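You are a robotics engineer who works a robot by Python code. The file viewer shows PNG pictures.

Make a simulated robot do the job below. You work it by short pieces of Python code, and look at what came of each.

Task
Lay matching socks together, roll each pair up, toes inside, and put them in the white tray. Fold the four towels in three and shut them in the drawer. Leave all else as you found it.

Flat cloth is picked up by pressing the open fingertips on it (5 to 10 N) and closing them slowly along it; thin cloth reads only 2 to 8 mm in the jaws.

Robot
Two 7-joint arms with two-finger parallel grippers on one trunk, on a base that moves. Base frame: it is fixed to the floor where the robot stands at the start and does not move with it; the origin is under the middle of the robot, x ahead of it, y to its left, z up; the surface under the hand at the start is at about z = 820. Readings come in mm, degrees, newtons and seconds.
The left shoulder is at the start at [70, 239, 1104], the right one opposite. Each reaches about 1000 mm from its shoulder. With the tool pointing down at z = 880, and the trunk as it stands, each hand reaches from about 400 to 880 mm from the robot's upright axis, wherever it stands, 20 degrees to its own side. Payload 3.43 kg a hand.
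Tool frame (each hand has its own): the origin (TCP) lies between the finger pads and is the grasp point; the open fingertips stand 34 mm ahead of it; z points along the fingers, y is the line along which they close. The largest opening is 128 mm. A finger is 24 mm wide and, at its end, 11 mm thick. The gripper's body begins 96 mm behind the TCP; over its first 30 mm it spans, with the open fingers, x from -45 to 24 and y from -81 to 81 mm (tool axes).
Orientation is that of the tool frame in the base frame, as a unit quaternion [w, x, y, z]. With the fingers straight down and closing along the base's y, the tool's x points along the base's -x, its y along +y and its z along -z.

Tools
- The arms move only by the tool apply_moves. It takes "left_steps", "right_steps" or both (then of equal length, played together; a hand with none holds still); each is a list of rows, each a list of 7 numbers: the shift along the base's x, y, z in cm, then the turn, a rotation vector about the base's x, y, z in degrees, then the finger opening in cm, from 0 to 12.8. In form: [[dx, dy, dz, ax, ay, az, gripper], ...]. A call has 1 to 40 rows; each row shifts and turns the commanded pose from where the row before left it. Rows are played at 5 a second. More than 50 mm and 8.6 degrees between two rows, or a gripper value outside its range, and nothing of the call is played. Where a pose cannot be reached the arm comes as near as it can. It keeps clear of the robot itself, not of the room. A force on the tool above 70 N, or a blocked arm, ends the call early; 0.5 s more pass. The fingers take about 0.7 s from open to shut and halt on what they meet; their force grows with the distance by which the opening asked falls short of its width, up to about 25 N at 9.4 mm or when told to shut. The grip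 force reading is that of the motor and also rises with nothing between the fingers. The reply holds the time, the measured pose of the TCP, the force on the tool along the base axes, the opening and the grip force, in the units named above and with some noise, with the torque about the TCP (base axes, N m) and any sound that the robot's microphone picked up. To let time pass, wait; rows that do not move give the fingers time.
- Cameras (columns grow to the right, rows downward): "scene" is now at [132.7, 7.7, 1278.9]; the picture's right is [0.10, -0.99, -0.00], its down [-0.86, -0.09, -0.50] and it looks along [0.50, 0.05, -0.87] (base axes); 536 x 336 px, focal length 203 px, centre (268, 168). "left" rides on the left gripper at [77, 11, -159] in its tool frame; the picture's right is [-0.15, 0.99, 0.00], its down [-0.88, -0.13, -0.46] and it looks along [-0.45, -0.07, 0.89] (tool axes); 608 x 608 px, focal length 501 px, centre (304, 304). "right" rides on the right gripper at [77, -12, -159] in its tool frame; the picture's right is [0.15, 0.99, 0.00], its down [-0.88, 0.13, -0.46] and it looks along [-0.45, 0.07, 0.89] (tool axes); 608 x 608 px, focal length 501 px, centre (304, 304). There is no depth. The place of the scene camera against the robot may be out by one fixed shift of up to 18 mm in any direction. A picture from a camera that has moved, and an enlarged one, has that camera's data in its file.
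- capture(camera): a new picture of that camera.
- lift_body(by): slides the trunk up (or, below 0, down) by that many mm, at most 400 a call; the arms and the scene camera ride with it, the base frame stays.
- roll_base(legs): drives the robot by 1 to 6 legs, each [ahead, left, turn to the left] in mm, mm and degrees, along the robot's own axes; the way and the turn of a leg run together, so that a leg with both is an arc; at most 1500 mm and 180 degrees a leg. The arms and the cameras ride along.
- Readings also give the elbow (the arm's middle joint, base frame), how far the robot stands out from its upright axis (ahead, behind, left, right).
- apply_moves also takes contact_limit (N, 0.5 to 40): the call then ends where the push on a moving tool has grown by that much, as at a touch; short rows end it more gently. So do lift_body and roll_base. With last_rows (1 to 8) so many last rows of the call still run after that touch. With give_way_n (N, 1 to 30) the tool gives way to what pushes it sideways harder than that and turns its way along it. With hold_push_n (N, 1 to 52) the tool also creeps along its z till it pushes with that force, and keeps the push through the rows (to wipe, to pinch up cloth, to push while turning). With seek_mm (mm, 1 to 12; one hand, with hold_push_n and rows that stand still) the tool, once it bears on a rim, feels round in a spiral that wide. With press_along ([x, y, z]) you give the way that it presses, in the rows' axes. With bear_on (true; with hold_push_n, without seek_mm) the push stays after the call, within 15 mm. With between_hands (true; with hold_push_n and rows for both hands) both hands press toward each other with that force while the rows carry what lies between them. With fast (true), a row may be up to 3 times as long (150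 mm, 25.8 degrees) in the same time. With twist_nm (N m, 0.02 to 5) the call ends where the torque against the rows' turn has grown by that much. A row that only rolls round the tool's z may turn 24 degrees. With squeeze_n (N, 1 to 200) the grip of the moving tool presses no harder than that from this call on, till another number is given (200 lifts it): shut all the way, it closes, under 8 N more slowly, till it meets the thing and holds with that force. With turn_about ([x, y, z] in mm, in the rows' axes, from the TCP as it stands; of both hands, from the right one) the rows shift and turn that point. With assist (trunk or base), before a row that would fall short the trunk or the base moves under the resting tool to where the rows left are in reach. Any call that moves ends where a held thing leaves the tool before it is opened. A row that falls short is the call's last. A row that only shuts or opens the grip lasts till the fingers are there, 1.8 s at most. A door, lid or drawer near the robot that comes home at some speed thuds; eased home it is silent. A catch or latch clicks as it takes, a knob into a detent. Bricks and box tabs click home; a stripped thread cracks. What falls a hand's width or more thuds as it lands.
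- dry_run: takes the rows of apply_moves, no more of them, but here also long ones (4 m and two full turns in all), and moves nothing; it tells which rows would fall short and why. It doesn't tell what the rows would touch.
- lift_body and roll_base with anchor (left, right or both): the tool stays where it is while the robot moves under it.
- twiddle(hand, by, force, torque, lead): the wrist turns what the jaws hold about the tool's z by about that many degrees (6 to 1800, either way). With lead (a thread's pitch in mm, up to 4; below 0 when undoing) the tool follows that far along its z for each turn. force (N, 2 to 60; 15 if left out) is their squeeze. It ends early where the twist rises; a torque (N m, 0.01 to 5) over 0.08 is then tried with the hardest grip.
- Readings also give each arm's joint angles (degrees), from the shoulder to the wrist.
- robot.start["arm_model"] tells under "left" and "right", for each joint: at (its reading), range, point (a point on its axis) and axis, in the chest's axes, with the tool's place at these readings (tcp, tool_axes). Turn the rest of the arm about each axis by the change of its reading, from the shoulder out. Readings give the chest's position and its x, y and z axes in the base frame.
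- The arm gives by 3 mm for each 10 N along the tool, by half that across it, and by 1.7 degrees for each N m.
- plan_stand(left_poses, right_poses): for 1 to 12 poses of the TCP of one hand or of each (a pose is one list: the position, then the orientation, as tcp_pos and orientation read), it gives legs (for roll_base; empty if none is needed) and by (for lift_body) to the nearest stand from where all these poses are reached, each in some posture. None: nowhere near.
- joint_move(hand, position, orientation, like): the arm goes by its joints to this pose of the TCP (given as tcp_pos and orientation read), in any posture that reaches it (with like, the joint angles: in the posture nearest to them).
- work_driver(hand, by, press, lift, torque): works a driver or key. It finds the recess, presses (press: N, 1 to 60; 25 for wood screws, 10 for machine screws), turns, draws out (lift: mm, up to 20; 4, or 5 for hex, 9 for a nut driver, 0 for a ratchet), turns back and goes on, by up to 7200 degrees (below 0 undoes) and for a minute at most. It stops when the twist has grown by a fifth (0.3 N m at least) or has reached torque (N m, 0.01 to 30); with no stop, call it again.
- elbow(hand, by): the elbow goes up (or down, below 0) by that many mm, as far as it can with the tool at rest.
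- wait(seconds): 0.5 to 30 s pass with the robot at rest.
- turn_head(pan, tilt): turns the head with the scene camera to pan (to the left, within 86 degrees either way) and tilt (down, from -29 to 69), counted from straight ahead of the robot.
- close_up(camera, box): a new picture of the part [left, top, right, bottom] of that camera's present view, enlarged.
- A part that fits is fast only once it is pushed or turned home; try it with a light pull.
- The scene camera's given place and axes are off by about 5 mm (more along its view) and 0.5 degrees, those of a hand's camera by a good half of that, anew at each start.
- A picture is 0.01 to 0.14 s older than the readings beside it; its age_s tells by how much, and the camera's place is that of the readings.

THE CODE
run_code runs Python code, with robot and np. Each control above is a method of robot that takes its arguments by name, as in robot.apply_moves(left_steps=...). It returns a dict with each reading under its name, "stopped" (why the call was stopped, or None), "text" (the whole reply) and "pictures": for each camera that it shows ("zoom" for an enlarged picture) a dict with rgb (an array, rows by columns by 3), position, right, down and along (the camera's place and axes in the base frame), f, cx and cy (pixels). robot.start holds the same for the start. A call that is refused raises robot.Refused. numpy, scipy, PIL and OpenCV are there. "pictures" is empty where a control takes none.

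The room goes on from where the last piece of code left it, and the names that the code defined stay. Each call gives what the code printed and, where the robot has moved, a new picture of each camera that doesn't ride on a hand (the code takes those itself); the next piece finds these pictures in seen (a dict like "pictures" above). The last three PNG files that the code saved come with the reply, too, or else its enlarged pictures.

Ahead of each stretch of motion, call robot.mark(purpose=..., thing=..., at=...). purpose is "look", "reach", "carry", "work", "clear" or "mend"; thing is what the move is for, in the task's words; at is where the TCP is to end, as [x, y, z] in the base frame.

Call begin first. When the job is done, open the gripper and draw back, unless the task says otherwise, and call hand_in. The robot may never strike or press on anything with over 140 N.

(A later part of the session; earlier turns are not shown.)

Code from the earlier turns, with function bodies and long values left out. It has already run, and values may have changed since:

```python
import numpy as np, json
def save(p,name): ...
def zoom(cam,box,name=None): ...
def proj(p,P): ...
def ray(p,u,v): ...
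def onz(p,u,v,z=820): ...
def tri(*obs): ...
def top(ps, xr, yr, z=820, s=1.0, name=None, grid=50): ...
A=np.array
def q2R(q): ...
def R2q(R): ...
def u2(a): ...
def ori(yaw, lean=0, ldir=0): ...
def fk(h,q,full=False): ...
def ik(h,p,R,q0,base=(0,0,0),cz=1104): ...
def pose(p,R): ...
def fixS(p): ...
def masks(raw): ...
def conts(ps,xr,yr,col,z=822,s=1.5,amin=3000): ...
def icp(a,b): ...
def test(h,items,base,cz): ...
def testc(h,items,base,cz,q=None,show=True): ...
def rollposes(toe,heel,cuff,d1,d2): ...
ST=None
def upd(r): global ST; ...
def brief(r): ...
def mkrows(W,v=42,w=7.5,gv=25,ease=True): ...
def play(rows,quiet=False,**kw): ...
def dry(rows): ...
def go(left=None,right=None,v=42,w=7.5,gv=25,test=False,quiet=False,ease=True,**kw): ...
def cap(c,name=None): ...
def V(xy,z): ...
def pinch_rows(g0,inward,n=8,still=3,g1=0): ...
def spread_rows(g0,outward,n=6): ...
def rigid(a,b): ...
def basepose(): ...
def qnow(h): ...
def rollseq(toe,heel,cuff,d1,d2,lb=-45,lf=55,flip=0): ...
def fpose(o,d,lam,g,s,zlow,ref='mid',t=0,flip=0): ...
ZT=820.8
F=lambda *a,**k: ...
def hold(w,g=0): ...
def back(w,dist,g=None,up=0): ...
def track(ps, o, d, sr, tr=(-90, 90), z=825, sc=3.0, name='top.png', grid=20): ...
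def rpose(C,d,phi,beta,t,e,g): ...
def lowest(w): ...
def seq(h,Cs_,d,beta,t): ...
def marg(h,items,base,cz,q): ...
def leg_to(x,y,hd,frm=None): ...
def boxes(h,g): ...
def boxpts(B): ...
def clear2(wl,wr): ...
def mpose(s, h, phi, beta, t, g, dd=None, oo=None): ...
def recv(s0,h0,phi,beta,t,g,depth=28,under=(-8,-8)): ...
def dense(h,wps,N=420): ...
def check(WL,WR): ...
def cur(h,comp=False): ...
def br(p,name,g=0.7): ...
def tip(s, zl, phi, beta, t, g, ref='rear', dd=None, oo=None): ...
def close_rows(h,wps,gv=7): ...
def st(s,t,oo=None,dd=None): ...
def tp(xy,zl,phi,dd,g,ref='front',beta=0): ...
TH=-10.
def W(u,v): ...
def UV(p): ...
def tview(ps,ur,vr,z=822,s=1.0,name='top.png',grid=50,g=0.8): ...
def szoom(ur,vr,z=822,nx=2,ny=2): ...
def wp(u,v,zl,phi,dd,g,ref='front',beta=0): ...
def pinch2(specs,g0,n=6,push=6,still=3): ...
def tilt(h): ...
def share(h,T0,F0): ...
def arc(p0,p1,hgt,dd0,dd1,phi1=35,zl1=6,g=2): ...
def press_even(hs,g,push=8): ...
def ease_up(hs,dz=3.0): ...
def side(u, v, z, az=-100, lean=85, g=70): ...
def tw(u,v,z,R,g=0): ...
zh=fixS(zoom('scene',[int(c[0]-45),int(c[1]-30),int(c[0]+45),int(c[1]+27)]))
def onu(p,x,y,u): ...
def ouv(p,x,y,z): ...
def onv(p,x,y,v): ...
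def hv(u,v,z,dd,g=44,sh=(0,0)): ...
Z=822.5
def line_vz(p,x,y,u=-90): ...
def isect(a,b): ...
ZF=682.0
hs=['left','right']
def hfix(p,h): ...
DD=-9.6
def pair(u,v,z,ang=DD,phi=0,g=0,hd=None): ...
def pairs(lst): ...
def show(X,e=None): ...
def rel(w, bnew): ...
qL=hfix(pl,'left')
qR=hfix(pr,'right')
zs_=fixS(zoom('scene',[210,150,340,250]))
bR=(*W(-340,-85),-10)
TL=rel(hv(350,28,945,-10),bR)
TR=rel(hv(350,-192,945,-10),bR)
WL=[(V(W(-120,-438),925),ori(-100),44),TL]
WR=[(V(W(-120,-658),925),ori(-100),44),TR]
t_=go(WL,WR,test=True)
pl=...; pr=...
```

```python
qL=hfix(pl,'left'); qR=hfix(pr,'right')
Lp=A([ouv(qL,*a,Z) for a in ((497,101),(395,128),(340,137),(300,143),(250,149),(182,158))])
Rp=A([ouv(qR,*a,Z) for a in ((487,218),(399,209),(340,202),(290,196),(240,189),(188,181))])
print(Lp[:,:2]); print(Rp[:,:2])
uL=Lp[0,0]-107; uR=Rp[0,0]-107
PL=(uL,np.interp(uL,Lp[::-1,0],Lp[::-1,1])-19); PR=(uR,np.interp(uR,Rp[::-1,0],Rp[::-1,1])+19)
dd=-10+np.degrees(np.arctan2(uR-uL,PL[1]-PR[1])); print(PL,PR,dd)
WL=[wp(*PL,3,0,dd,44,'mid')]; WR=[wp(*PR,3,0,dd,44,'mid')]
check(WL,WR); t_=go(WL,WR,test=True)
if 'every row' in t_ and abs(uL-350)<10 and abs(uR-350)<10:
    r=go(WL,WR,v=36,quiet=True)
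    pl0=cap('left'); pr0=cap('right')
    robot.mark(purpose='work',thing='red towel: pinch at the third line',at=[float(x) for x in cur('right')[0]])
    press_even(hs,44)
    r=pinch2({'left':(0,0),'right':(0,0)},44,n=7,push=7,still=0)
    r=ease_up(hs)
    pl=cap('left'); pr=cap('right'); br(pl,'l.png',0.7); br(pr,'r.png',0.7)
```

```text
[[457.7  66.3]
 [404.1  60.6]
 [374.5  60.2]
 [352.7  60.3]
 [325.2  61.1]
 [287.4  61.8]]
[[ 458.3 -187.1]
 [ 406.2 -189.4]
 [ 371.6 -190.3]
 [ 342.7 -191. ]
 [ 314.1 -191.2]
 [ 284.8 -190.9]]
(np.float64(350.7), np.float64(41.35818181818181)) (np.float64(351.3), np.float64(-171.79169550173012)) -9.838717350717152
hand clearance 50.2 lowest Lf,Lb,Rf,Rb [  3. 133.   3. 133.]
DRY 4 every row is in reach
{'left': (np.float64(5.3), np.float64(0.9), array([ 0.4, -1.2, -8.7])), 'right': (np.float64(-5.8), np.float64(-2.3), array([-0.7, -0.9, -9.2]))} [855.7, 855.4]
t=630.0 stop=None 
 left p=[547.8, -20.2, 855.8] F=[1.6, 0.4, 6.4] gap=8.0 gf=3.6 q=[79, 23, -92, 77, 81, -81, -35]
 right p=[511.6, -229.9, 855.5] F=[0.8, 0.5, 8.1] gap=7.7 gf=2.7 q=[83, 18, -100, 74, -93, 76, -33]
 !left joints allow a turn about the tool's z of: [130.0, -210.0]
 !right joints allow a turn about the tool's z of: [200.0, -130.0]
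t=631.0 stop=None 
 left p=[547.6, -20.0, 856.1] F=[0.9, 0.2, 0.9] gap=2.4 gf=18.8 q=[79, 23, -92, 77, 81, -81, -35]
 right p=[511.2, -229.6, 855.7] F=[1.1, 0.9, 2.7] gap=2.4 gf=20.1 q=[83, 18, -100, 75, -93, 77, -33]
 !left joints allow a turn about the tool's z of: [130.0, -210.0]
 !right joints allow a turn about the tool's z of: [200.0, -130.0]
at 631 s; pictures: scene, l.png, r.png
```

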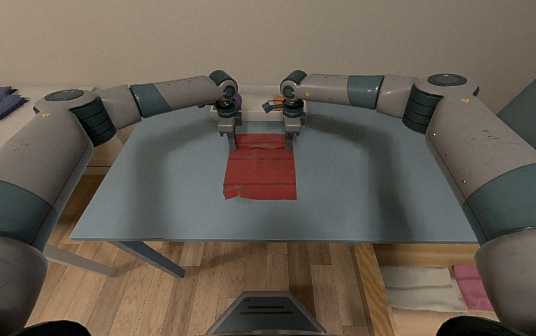

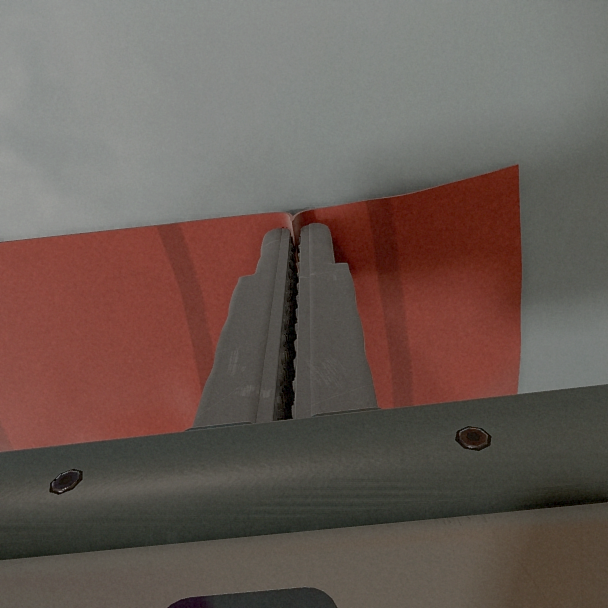

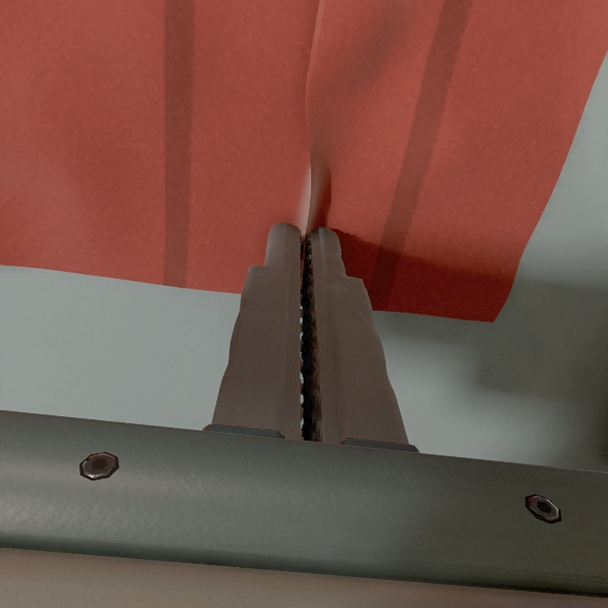

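```python
qL=hfix(pl,'left'); qR=hfix(pr,'right')
for h,q,c,s2 in (('left',qL,(518,164),(169,224)),('right',qR,(494,321),(175,286))):
    P=cur(h)[0]; a=(onz(q,*c,Z)-P)@u2(dd); b=(onz(q,*s2,Z)-P)@u2(dd)
    print(h,'short',round(a,1),'long',round(-b+182,1),'ridge',round((172-a+b)/2,1))
pL=cur('left')[0]; pR=cur('right')[0]; d0=np.linalg.norm(pL-pR); c=UV((pL+pR)/2); print(d0,c)
HD=d0/2-1.0
bx,by,bh=basepose(); e=UV(A([bx,by])+550*u2(bh)[:2])
WL,WR=pairs([(c[0]-6,c[1],890,dd),(c[0]-55,c[1]-5,1000,dd),(e[0],e[1],1088,bh)])
check(WL,WR); t_=go(WL,WR,test=True)
if 'every row' in t_:
    robot.mark(purpose='carry',thing='red towel',at=[float(x) for x in V(W(-205,-650),975)])
    r=go(WL,WR,v=34)
    if min(ST['left_finger_gap'],ST['right_finger_gap'])>1:
        m1=(*W(-605,-235),-10); m3=(*W(-755,-548),-10)
        r=upd(robot.roll_base(legs=[leg_to(*m1),leg_to(*m3,frm=m1)])); brief(r); print(UV(basepose()),basepose())
    pl=cap('left'); pr=cap('right'); br(pl,'l.png',0.8); br(pr,'r.png',0.8)
    zs_=fixS(zoom('scene',[180,70,380,240])); br(zs_,'zs.png',0.7)
```

```text
left short 87.0 long 231.9 ridge 17.5
right short 88.7 long 232.8 ridge 16.3
212.74374890543254 [350.99183362 -64.83675093]
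hand clearance 47.4 lowest Lf,Lb,Rf,Rb [  1.3 131.1  -0.2 129.7]
DRY 9 every row is in reach
t=633.9 stop=None 
 left p=[400.6, -14.4, 1121.0] F=[0.4, 0.1, -0.1] gap=2.4 gf=19.0 q=[99, 30, -81, 108, 102, -100, -10]
 right p=[363.5, -221.8, 1122.4] F=[0.6, 0.9, -0.4] gap=2.4 gf=19.5 q=[105, 30, -90, 108, -75, 94, -12]
 !left joints allow a turn about the tool's z of: [160.0, -190.0]
 !right joints allow a turn about the tool's z of: [190.0, -160.0]
t=638.0 stop=None 
 left p=[-79.3, -401.6, 1120.3] F=[0.5, 0.2, 0.3] gap=2.4 gf=19.1 q=[99, 30, -81, 108, 102, -100, -11]
 right p=[-114.5, -609.7, 1121.8] F=[0.7, 0.6, 0.2] gap=2.4 gf=19.6 q=[105, 30, -90, 108, -75, 94, -12]
[-749.83372441 -556.05498446] (-640.0, -417.4, -9.5)
at 639 s; pictures: scene, l.png, r.png, zs.png
```

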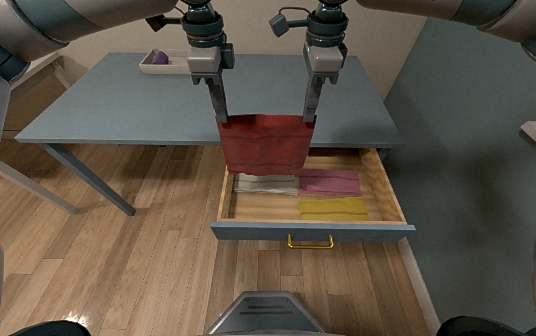

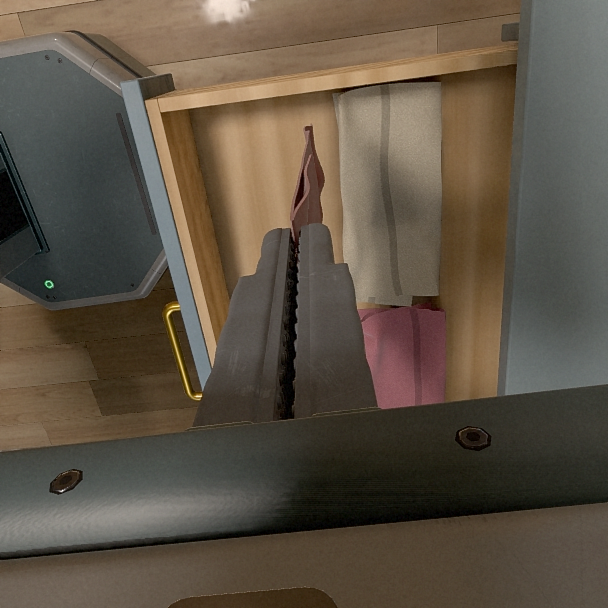

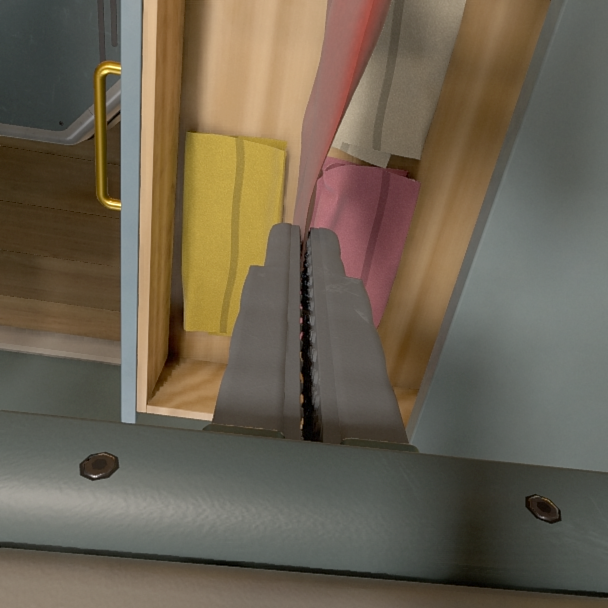

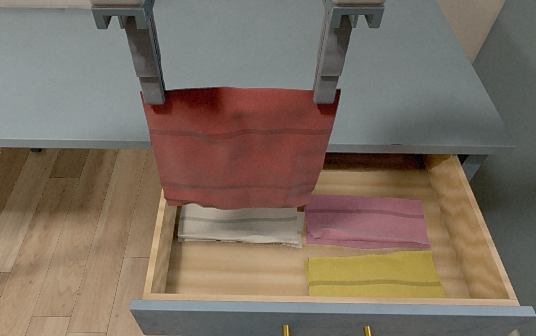

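```python
qL=hfix(pl,'left'); qR=hfix(pr,'right')
z2=fixS(zoom('scene',[220,150,310,195])); br(z2,'zs.png',0.6)
X,e=tri((qL,307,126),(zs_,166,199)); print('bottom left',show(X,e),'tips',UV(cur('left')[0]),UV(cur('right')[0]),cur('left')[0][2]-34)
print([onu(zs_,x,y,-200) for x,y in ((166,199),(178,206),(230,208),(270,207),(304,206))])
print('beige near',[ouv(qL,*a,686) for a in ((333,93),(341,180),(345,260),(356,303))])
print('yellow left',ouv(qR,186,131,686),ouv(qR,288,140,684))
print('left wall',ouv(qL,161,112,787),ouv(qL,510,64,787),'front',ouv(qL,190,112,682),ouv(qR,183,40,682))
```

```text
bottom left (array([-192.8, -424.9,  859.4]), array([0.2, 0.2])) tips [-200.3956585  -443.13048874] [-198.92470563 -654.181398  ] 1086.3
[array([-200. , -427.5,  869.2]), array([-200. , -445.5,  849. ]), array([-200. , -536.7,  843.9]), array([-200. , -607.1,  847.7]), array([-200. , -666.4,  851.3])]
beige near [array([-161.5, -419. ,  686. ]), array([-162.6, -515.1,  686. ]), array([-168.1, -617.5,  686. ]), array([-159.7, -681.2,  686. ])]
yellow left [-327.3 -686.3  686. ] [-211.2 -678.2  684. ]
left wall [-325.5 -403.7  787. ] [  -8.3 -408.3  787. ] front [-322.3 -416.4  682. ] [-336.2 -594.6  682. ]
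at 640 s; pictures: zs.png
```

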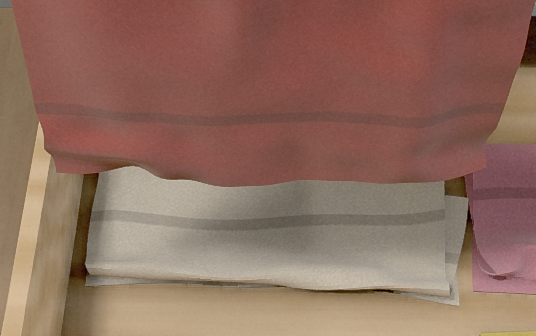

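```python
uA=-193; vc=-546
WL,WR=pairs([(uA+2,vc,ZF+266),(uA-5,vc,ZF+233),(uA-64,vc,ZF+172,DD,3),(uA-122,vc,ZF+113,DD,7)])
L2,R2=pairs([(uA-16,vc,ZF+11,DD,20)])
check(WL+L2,WR+R2); t_=go(WL+L2,WR+R2,test=True,v=24)
if 'every row' in t_:
    robot.mark(purpose='work',thing='red towel: fold in three in the drawer',at=[float(x) for x in WR[-1][0]])
    r=go(WL,WR,v=24)
    pl=cap('left'); pr=cap('right'); br(pl,'l.png',0.7); br(pr,'r.png',0.7)
    zs_=fixS(zoom('scene',[200,150,340,250])); br(zs_,'zs.png',0.7)
```

```text
hand clearance 47.7 lowest Lf,Lb,Rf,Rb [-131.9  -33.3 -131.9  -33.3]
DRY 22 every row is in reach
t=643.6 stop=None 
 left p=[-189.7, -381.6, 829.7] F=[0.9, 0.1, 0.8] gap=2.4 gf=19.3 q=[73, 32, -96, 121, 76, -84, -1]
 right p=[-225.8, -589.4, 829.1] F=[0.5, 0.3, 0.3] gap=2.4 gf=19.1 q=[79, 30, -105, 120, -102, 77, 2]
 !left joints allow a turn about the tool's z of: [170.0, -180.0]
 !right joints allow a turn about the tool's z of: [170.0, -170.0]
at 644 s; pictures: scene, l.png, r.png, zs.png
```

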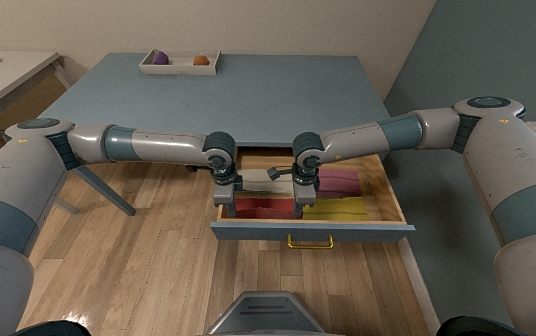

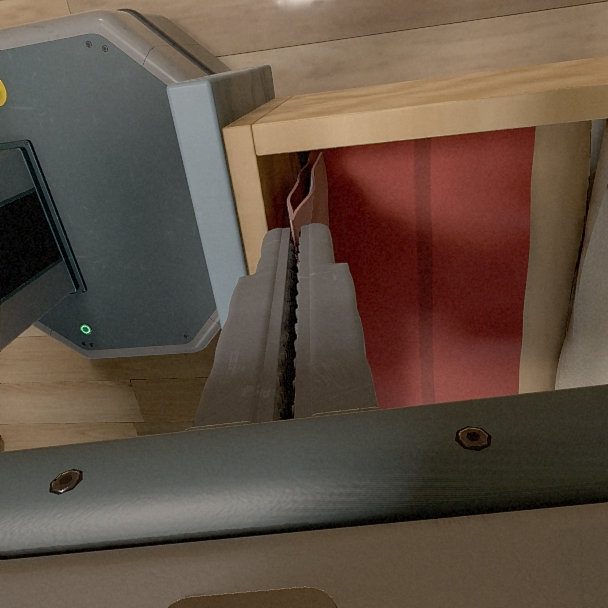

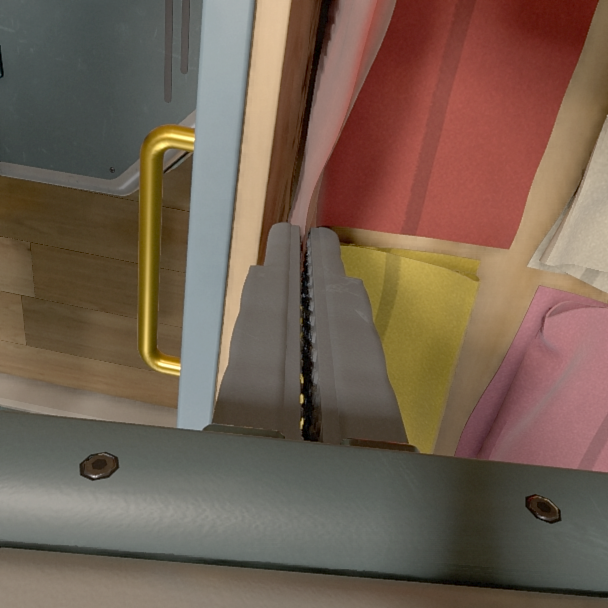

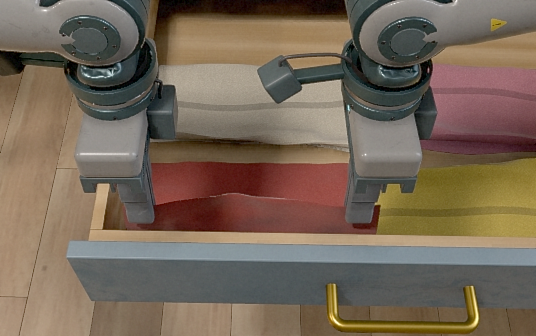

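```python
qL=hfix(pl,'left'); qR=hfix(pr,'right')
eL=A([ouv(qL,*a,684) for a in ((535,127),(528,250),(519,390))]); eR=A([ouv(qR,*a,684) for a in ((510,249),(550,130),(597,10),(330,227))])
print(eL[:,:2],eR[:,:2])
print(UV(cur('left')[0]),UV(cur('right')[0]),cur('left')[0][2]-34)
ue=(eL[:,0].mean()+eR[:3,0].mean())/2; uf=float(np.clip(ue-14,-213,-203)); print(ue,uf)
WL,WR=pairs([(-305,vc,ZF+109,DD,8),((-305+uf)/2,vc+1,ZF+58,DD,14),(uf,vc+2,ZF+11,DD,20)])
r=go(WL,WR,v=20)
pl=cap('left'); pr=cap('right'); br(pl,'l.png',0.7); br(pr,'r.png',0.7)
zs_=fixS(zoom('scene',[200,150,340,250])); br(zs_,'zs.png',0.7)
```

```text
[[-196.2 -423. ]
 [-195.3 -496. ]
 [-194.8 -603.4]] [[-195.8 -667.8]
 [-197.9 -597.2]
 [-196.6 -538.9]
 [-307.  -675.3]]
[-312.59139799 -442.6050925 ] [-312.05886655 -653.51684279] 795.7
-196.1 -210.1
t=647.2 stop=None 
 left p=[-77.2, -397.1, 724.5] F=[0.1, 0.9, 0.6] gap=2.4 gf=18.5 q=[66, 23, -95, 79, 88, -82, -34]
 right p=[-111.2, -605.4, 724.3] F=[-0.6, 0.4, 0.6] gap=2.4 gf=20.1 q=[71, 20, -103, 78, -87, 77, -33]
 !left joints allow a turn about the tool's z of: [130.0, -200.0]
 !right joints allow a turn about the tool's z of: [220.0, -130.0]
at 647 s; pictures: scene, l.png, r.png, zs.png
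```

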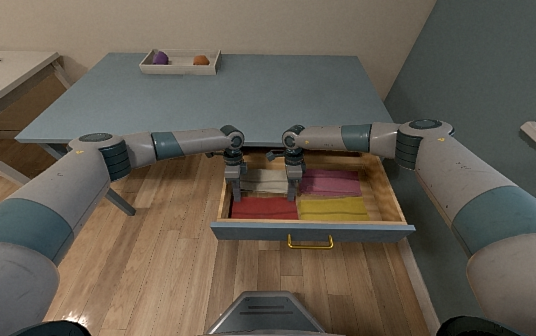

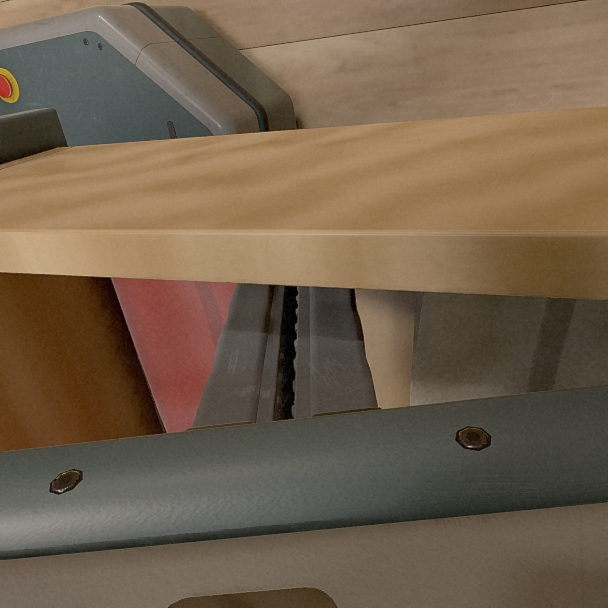

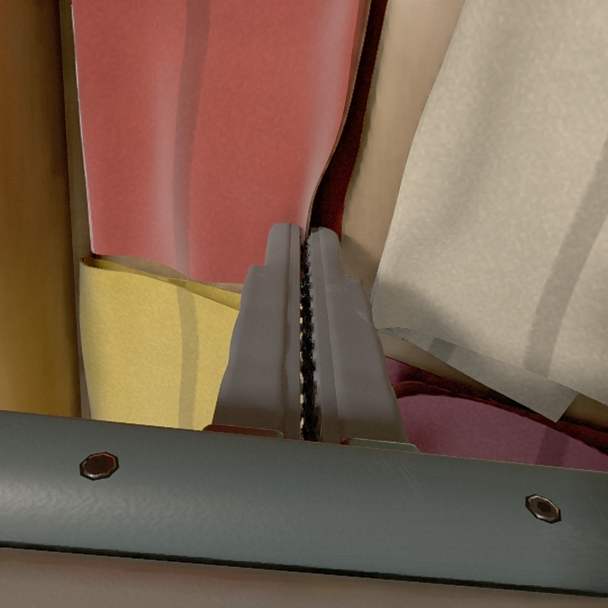

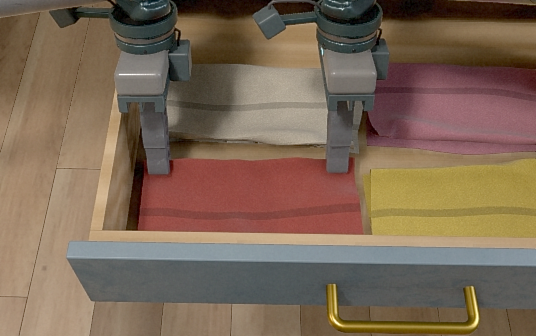

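```python
robot.mark(purpose='clear',thing='red towel',at=[float(x) for x in cur('right')[0]+[0,0,190]])
WL,WR=pairs([(uf+6,vc+2,ZF+15,DD,22,13),(uf+13,vc+2,ZF+21,DD,22,27)])
r=go(WL,WR,v=20,gv=10,quiet=True)
r=play({h:[[0,0,0,0,0,0,2.7]] for h in hs},quiet=True)
WL,WR=pairs([(uf+23,vc+2,ZF+48,DD,18,27),(-215,vc,ZF+200,DD,0,28)])
r=go(WL,WR,v=30)
pl=cap('left'); pr=cap('right'); br(pl,'l.png',0.7); br(pr,'r.png',0.7)
zs_=fixS(zoom('scene',[215,140,385,245])); br(zs_,'zs.png',0.7)
```

```text
t=651.5 stop=None 
 left p=[-94.9, -396.4, 916.3] F=[0.6, 0.1, 0.0] gap=26.6 gf=0.0 q=[82, 32, -92, 113, 81, -87, -8]
 right p=[-128.9, -605.1, 915.9] F=[0.1, 1.6, -0.4] gap=27.3 gf=0.0 q=[89, 30, -100, 113, -96, 80, -7]
 !left joints allow a turn about the tool's z of: [160.0, -180.0]
 !right joints allow a turn about the tool's z of: [180.0, -160.0]
at 651 s; pictures: scene, l.png, r.png, zs.png
```

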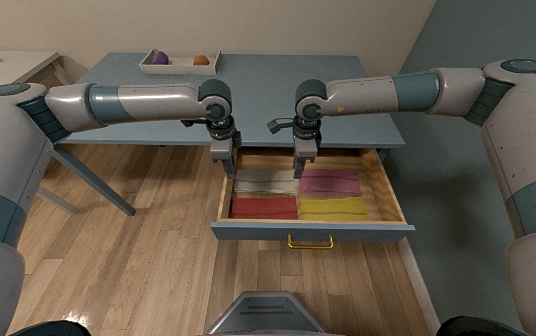

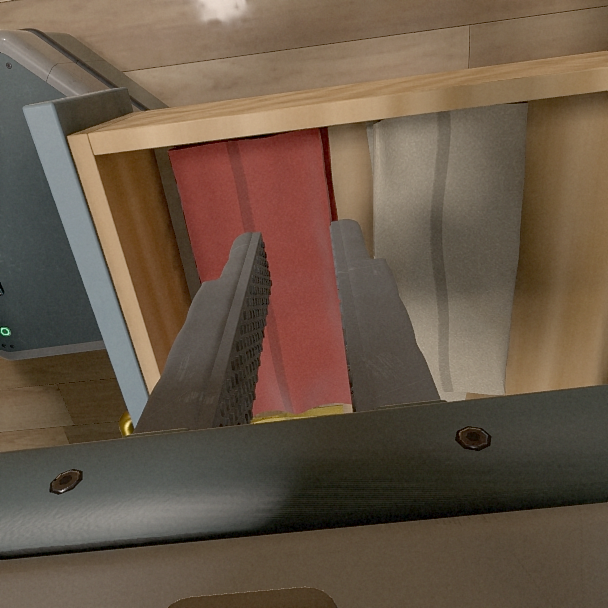

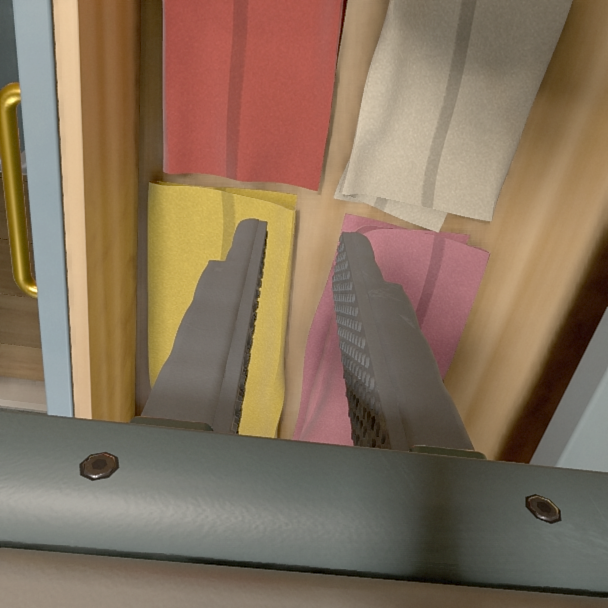

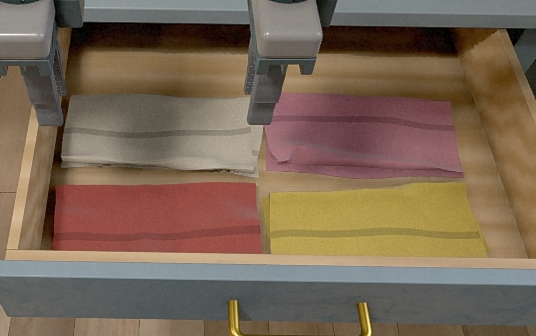

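```python
qL=hfix(pl,'left'); qR=hfix(pr,'right')
print('red',ouv(qL,170,150,688),ouv(qL,328,127,686),ouv(qR,164,173,688),ouv(qR,319,191,686))
print('beige',ouv(qL,366,126,686),ouv(qL,528,103,688),ouv(qR,335,195,686),ouv(qR,491,221,688))
print('yellow',ouv(qR,148,182,688),ouv(qR,297,196,686))
print('pink',ouv(qR,344,213,686),ouv(qR,490,252,688))
br(zoom('scene',[230,165,305,212]),'z1.png',0.8)
br(zoom('scene',[295,163,372,211]),'z2.png',0.8)
br(zoom('scene',[135,35,225,91]),'z3.png',0.8)
```

```text
red [-312.5 -419.4  688. ] [-192.9 -419.5  686. ] [-315.1 -677.6  688. ] [-195.1 -673.4  686. ]
beige [-165.  -422.6  686. ] [ -48.1 -422.3  688. ] [-182.1 -674.6  686. ] [ -54.7 -675.4  688. ]
yellow [-327.1 -686.4  688. ] [-211.5 -680.   686. ]
pink [-172.3 -687.8  686. ] [ -46.9 -701.1  688. ]
at 651 s; pictures: z1.png, z2.png, z3.png
```

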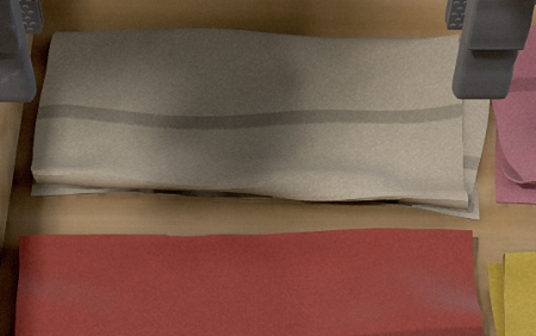

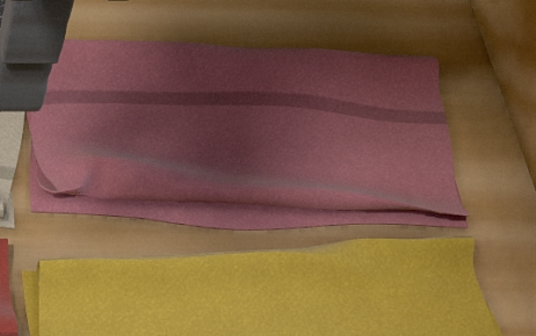

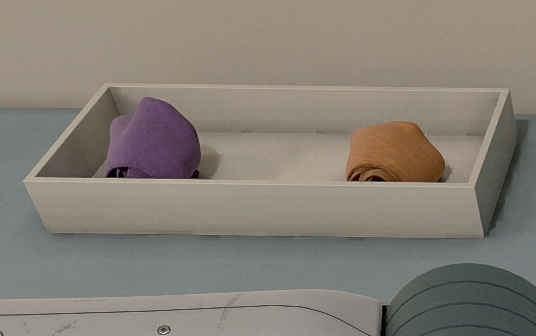

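```python
HB=V(W(-405.6,-701.5),729)
ok=False
for ln in (20,12):
    Rh=ori(-99.6,ln,170.4); zt=Rh.apply([0,0,1]); G=(HB-13*zt,Rh,28); pre=back(G,60)
    WR=[(V(W(-345,-690),900),ori(-99.6,ln*0.2,170.4),28),(V(W(-412,-701),850),ori(-99.6,ln*0.55,170.4),28),pre]
    end=(G[0]+358*u2(-9.5),Rh,28)
    check([],WR+[G,end])
    t_=go(None,WR+[G,end],test=True)
    if 'every row' in t_: ok=True; break
print(ln,ok)
if ok:
    robot.mark(purpose='reach',thing='drawer handle',at=[float(x) for x in G[0]])
    r=go(None,WR,v=36)
    pr=cap('right'); br(pr,'r.png',0.7); qR=hfix(pr,'right')
    print(proj(qR,[HB,HB+60*u2(80.4),HB-60*u2(80.4)]))
```

```text
hand clearance 48.9 lowest Lf,Lb,Rf,Rb [  61.5  191.4 -119.4  -17.1]
DRY 18 right hand would fall short: row 5, 6, 7 (row 5: joint 4 at its end (1 is at the shoulder); short by 14.0 mm and 1.0 degrees; another posture of the arm reaches the last pose; with assist the robot looks for a place from which the rows are in reach)
hand clearance 48.9 lowest Lf,Lb,Rf,Rb [  61.5  191.4 -117.1   -2. ]
DRY 18 right hand would fall short: row 6, 7 (row 6: joint 4 at its end (1 is at the shoulder); short by 41.0 mm and 2.0 degrees; another posture of the arm reaches the last pose; with assist the robot looks for a place from which the rows are in reach)
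12 False
at 651 s; pictures: scene
```

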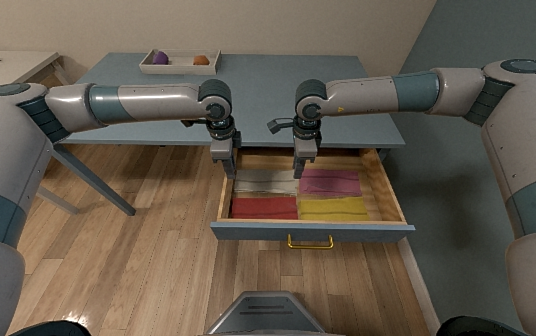

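```python
robot.mark(purpose='reach',thing='drawer handle',at=[float(x) for x in HB])
r=upd(robot.lift_body(by=95)); print(ST['chest position'])
ln=20
Rh=ori(-99.6,ln,170.4); zt=Rh.apply([0,0,1]); G=(HB-13*zt,Rh,28); pre=back(G,60)
WR=[(V(W(-345,-685),925),ori(-99.6,ln*0.2,170.4),28),(V(W(-408,-701),848),ori(-99.6,ln*0.55,170.4),28),pre]
end=(G[0]+358*u2(-9.5),Rh,28)
check([],WR+[G,end])
t_=go(None,WR+[G,end],test=True)
if 'every row' in t_:
    r=go(None,WR,v=36)
    pr=cap('right'); br(pr,'r.png',0.7); qR=hfix(pr,'right')
    print(proj(qR,[HB,HB+60*u2(80.4),HB-60*u2(80.4)]))
```

```text
[-632.3, -419.0, 1323.7]
hand clearance 47.6 lowest Lf,Lb,Rf,Rb [ 155.3  285.2 -119.4  -17.1]
DRY 19 every row is in reach
t=656.1 stop=None 
 left p=[-94.7, -396.5, 1011.1] F=[0.1, 0.4, 0.3] gap=26.6 gf=0.0 q=[83, 32, -92, 113, 82, -87, -8]
 right p=[-351.5, -616.5, 798.5] F=[1.2, 1.6, 0.2] gap=27.3 gf=0.1 q=[66, 25, -137, 137, -164, 88, 43]
 !right joints allow a turn about the tool's z of: [130.0, -220.0]
[[301.22569276 223.88152183]
 [321.99754143  91.69775795]
 [284.61781271 329.56744949]]
at 656 s; pictures: scene, r.png
```

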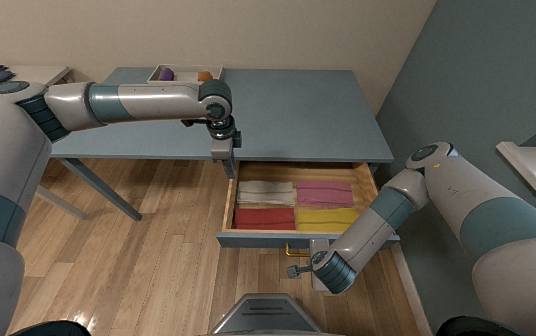

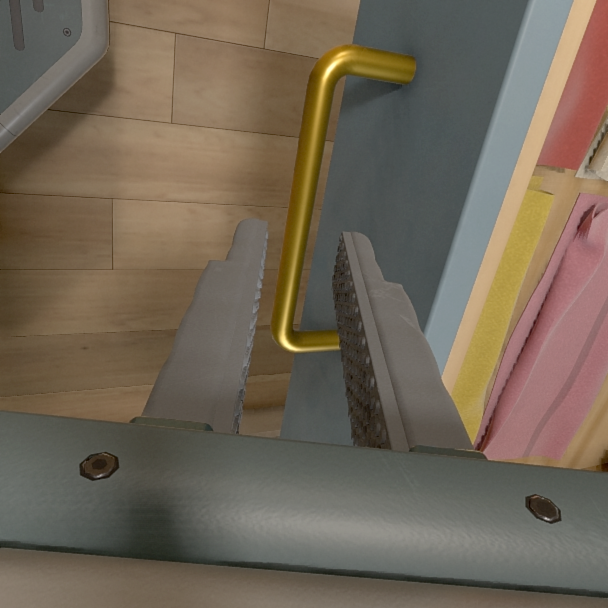

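```python
G=(HB-1.0*u2(TH)-13*zt,Rh,28)
r=go(None,[G],v=30,quiet=True)
r=play({'right':[[0,0,0,0,0,0,1.6],[0,0,0,0,0,0,0],[0,0,0,0,0,0,0]]})
u_s=UV(ST['right_tcp_pos']); print(u_s)
if 9<ST['right_finger_gap']<15:
    robot.mark(purpose='work',thing='drawer: shut',at=[float(x) for x in cur('right')[0]+358*u2(-9.3)])
    di=u2(-9.3)
    st=[0.5,1,1.5]+[2.1]*13+[1.5,1,0.6]
    print(sum(st))
    r=play({'right':[[float(di[0]*s),float(di[1]*s),0,0,0,0,0] for s in st]},give_way_n=6)
    print(UV(ST['right_tcp_pos']))
    if not r['stopped']:
        r=play({'right':[[float(di[0]*s),float(di[1]*s),0,0,0,0,0] for s in [0.4]*4+[0.25]*7]},give_way_n=6,contact_limit=10)
        print(UV(ST['right_tcp_pos']))
    pr=cap('right'); br(pr,'r.png',0.7)
```

```text
t=658.6 stop=None 
 left p=[-95.0, -396.2, 1011.3] F=[0.8, 0.6, 0.3] gap=26.6 gf=0.0 q=[83, 32, -92, 113, 82, -87, -8]
 right p=[-330.8, -617.8, 742.7] F=[2.1, 3.6, 1.8] gap=11.9 gf=25.6 q=[69, 17, -146, 126, -164, 77, 52]
 !right joints allow a turn about the tool's z of: [0.0, 0.0]
[-410.53207237 -699.71844163]
33.400000000000006
t=663.0 stop=None 
 left p=[-95.0, -397.0, 1011.5] F=[0.9, 0.4, 0.3] gap=26.6 gf=0.1 q=[83, 32, -92, 113, 82, -87, -8]
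 right p=[-4.8, -679.8, 742.3] F=[-3.4, -3.1, -0.7] gap=11.9 gf=24.8 q=[82, 13, -143, 80, -123, 34, 10]
 !right joints allow a turn about the tool's z of: [220.0, -180.0]
[ -78.71855787 -704.1672164 ]
t=666.0 stop=stopped in row 11 (right hand): the force on the tool changed by as much as was asked; the commanded pose now lies on the row's line, as far along as the tool got 
 left p=[-94.5, -396.0, 1010.9] F=[0.5, 0.5, 0.4] gap=26.6 gf=0.1 q=[83, 32, -92, 113, 82, -87, -8]
 right p=[24.3, -685.2, 742.4] F=[-2.3, 0.9, 2.0] gap=11.9 gf=25.1 q=[82, 11, -144, 72, -111, 31, -2]
 !right joints allow a turn about the tool's z of: [230.0, -170.0]
 !heard: thud
 !stopped in row 11 (right hand): the force on the tool changed by as much as was asked; the commanded pose now lies on the row's line, as far along as the tool got
[ -49.1229521  -704.43201629]
at 666 s; pictures: scene, r.png
```

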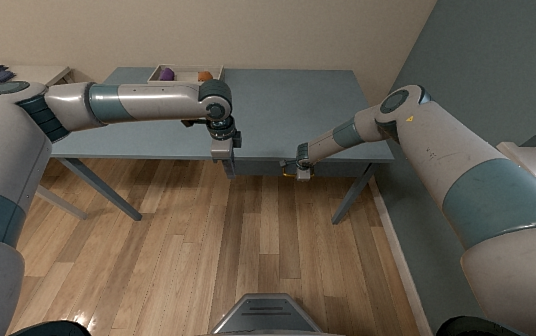

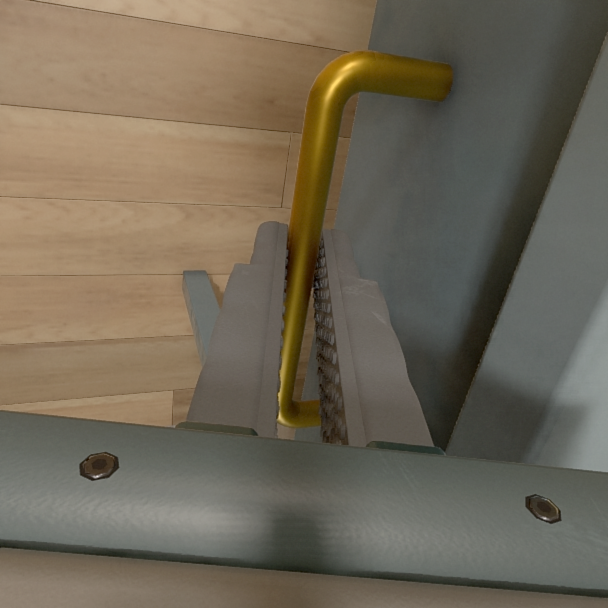

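```python
pR,RR=cur('right'); zt=RR.apply([0,0,1])
WR=[(pR-55*zt,RR,27),(V(W(-130,-715),880),ori(-99.6,12,170.4),50),(V(W(-215,-740),1000),ori(-99.6),80)]
pL,RL=cur('left')
WL=[(pL,RL,27),(pL,RL,50),(pL,RL,80)]
t_=go(WL,WR,test=True)
if 'every row' in t_:
    robot.mark(purpose='clear',thing='drawer handle',at=[float(x) for x in WR[-1][0]])
    r=play({'right':[[0,0,0,0,0,0,2.7]]},quiet=True)
    r=go(WL,WR,v=36)
s1=fixS(cap('scene')); c=proj(s1,[V(W(-48,-705),732)])[0]
zh2=fixS(zoom('scene',[int(c[0]-45),int(c[1]-30),int(c[0]+45),int(c[1]+27)])); br(zh2,'zh.png',0.7)
br(zoom('scene',[130,50,240,110]),'z3.png',0.8)
pr=cap('right'); br(pr,'r.png',0.7)
```

```text
DRY 9 every row is in reach
t=670.0 stop=None 
 left p=[-94.0, -396.7, 1011.1] F=[0.4, 0.1, 0.1] gap=79.8 gf=0.0 q=[83, 32, -92, 113, 82, -87, -9]
 right p=[-145.5, -691.5, 1000.4] F=[0.5, 0.9, -0.2] gap=80.1 gf=0.1 q=[102, 38, -121, 116, -92, 65, -13]
 !left joints allow a turn about the tool's z of: [160.0, -180.0]
 !right joints allow a turn about the tool's z of: [180.0, -150.0]
at 670 s; pictures: scene, zh.png, z3.png, r.png
```

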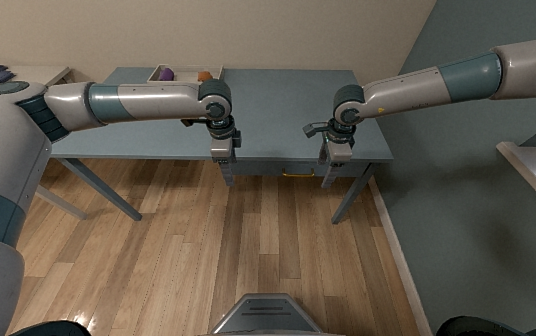

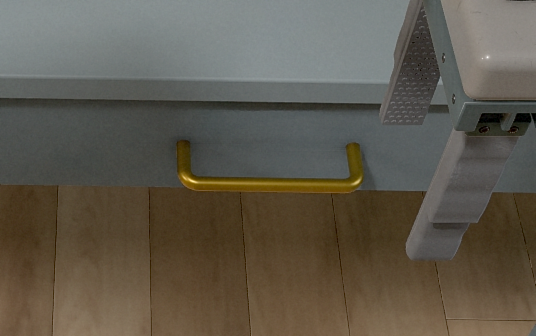

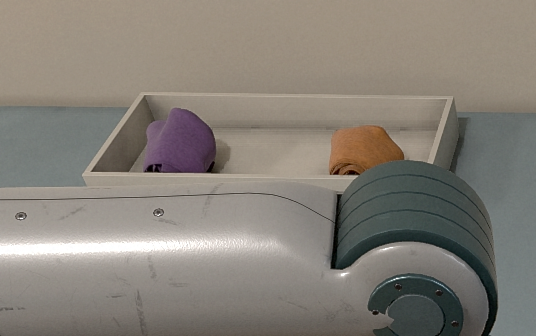

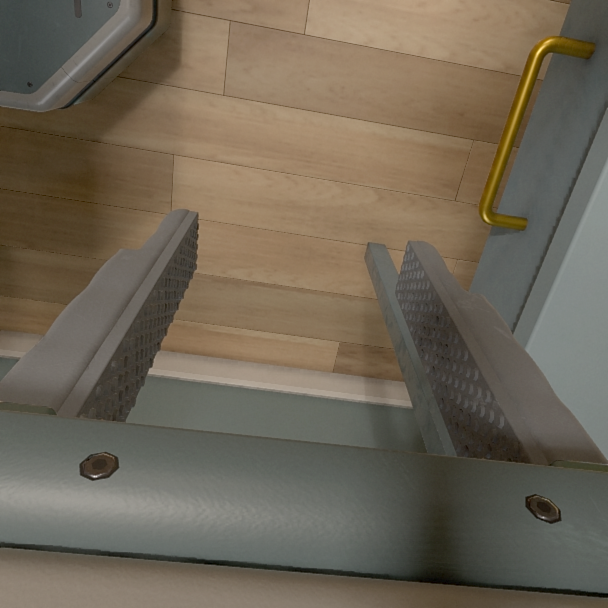

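```python
print('now   bar',ouv(zh2,270,185,732),'table edge',ouv(zh2,270,79,ZT))
print('start bar',ouv(zh,273,180,732),'table edge',ouv(zh,273,75,ZT))
```

```text
now   bar [ -50.4 -704.7  732. ] table edge [ -14.5 -697.3  820.8]
start bar [ -50.4 -704.7  732. ] table edge [ -16.6 -699.6  820.8]
at 670 s; pictures: none, as the robot has not moved
```

Request:
hand_in()

```text
Handed in.
```

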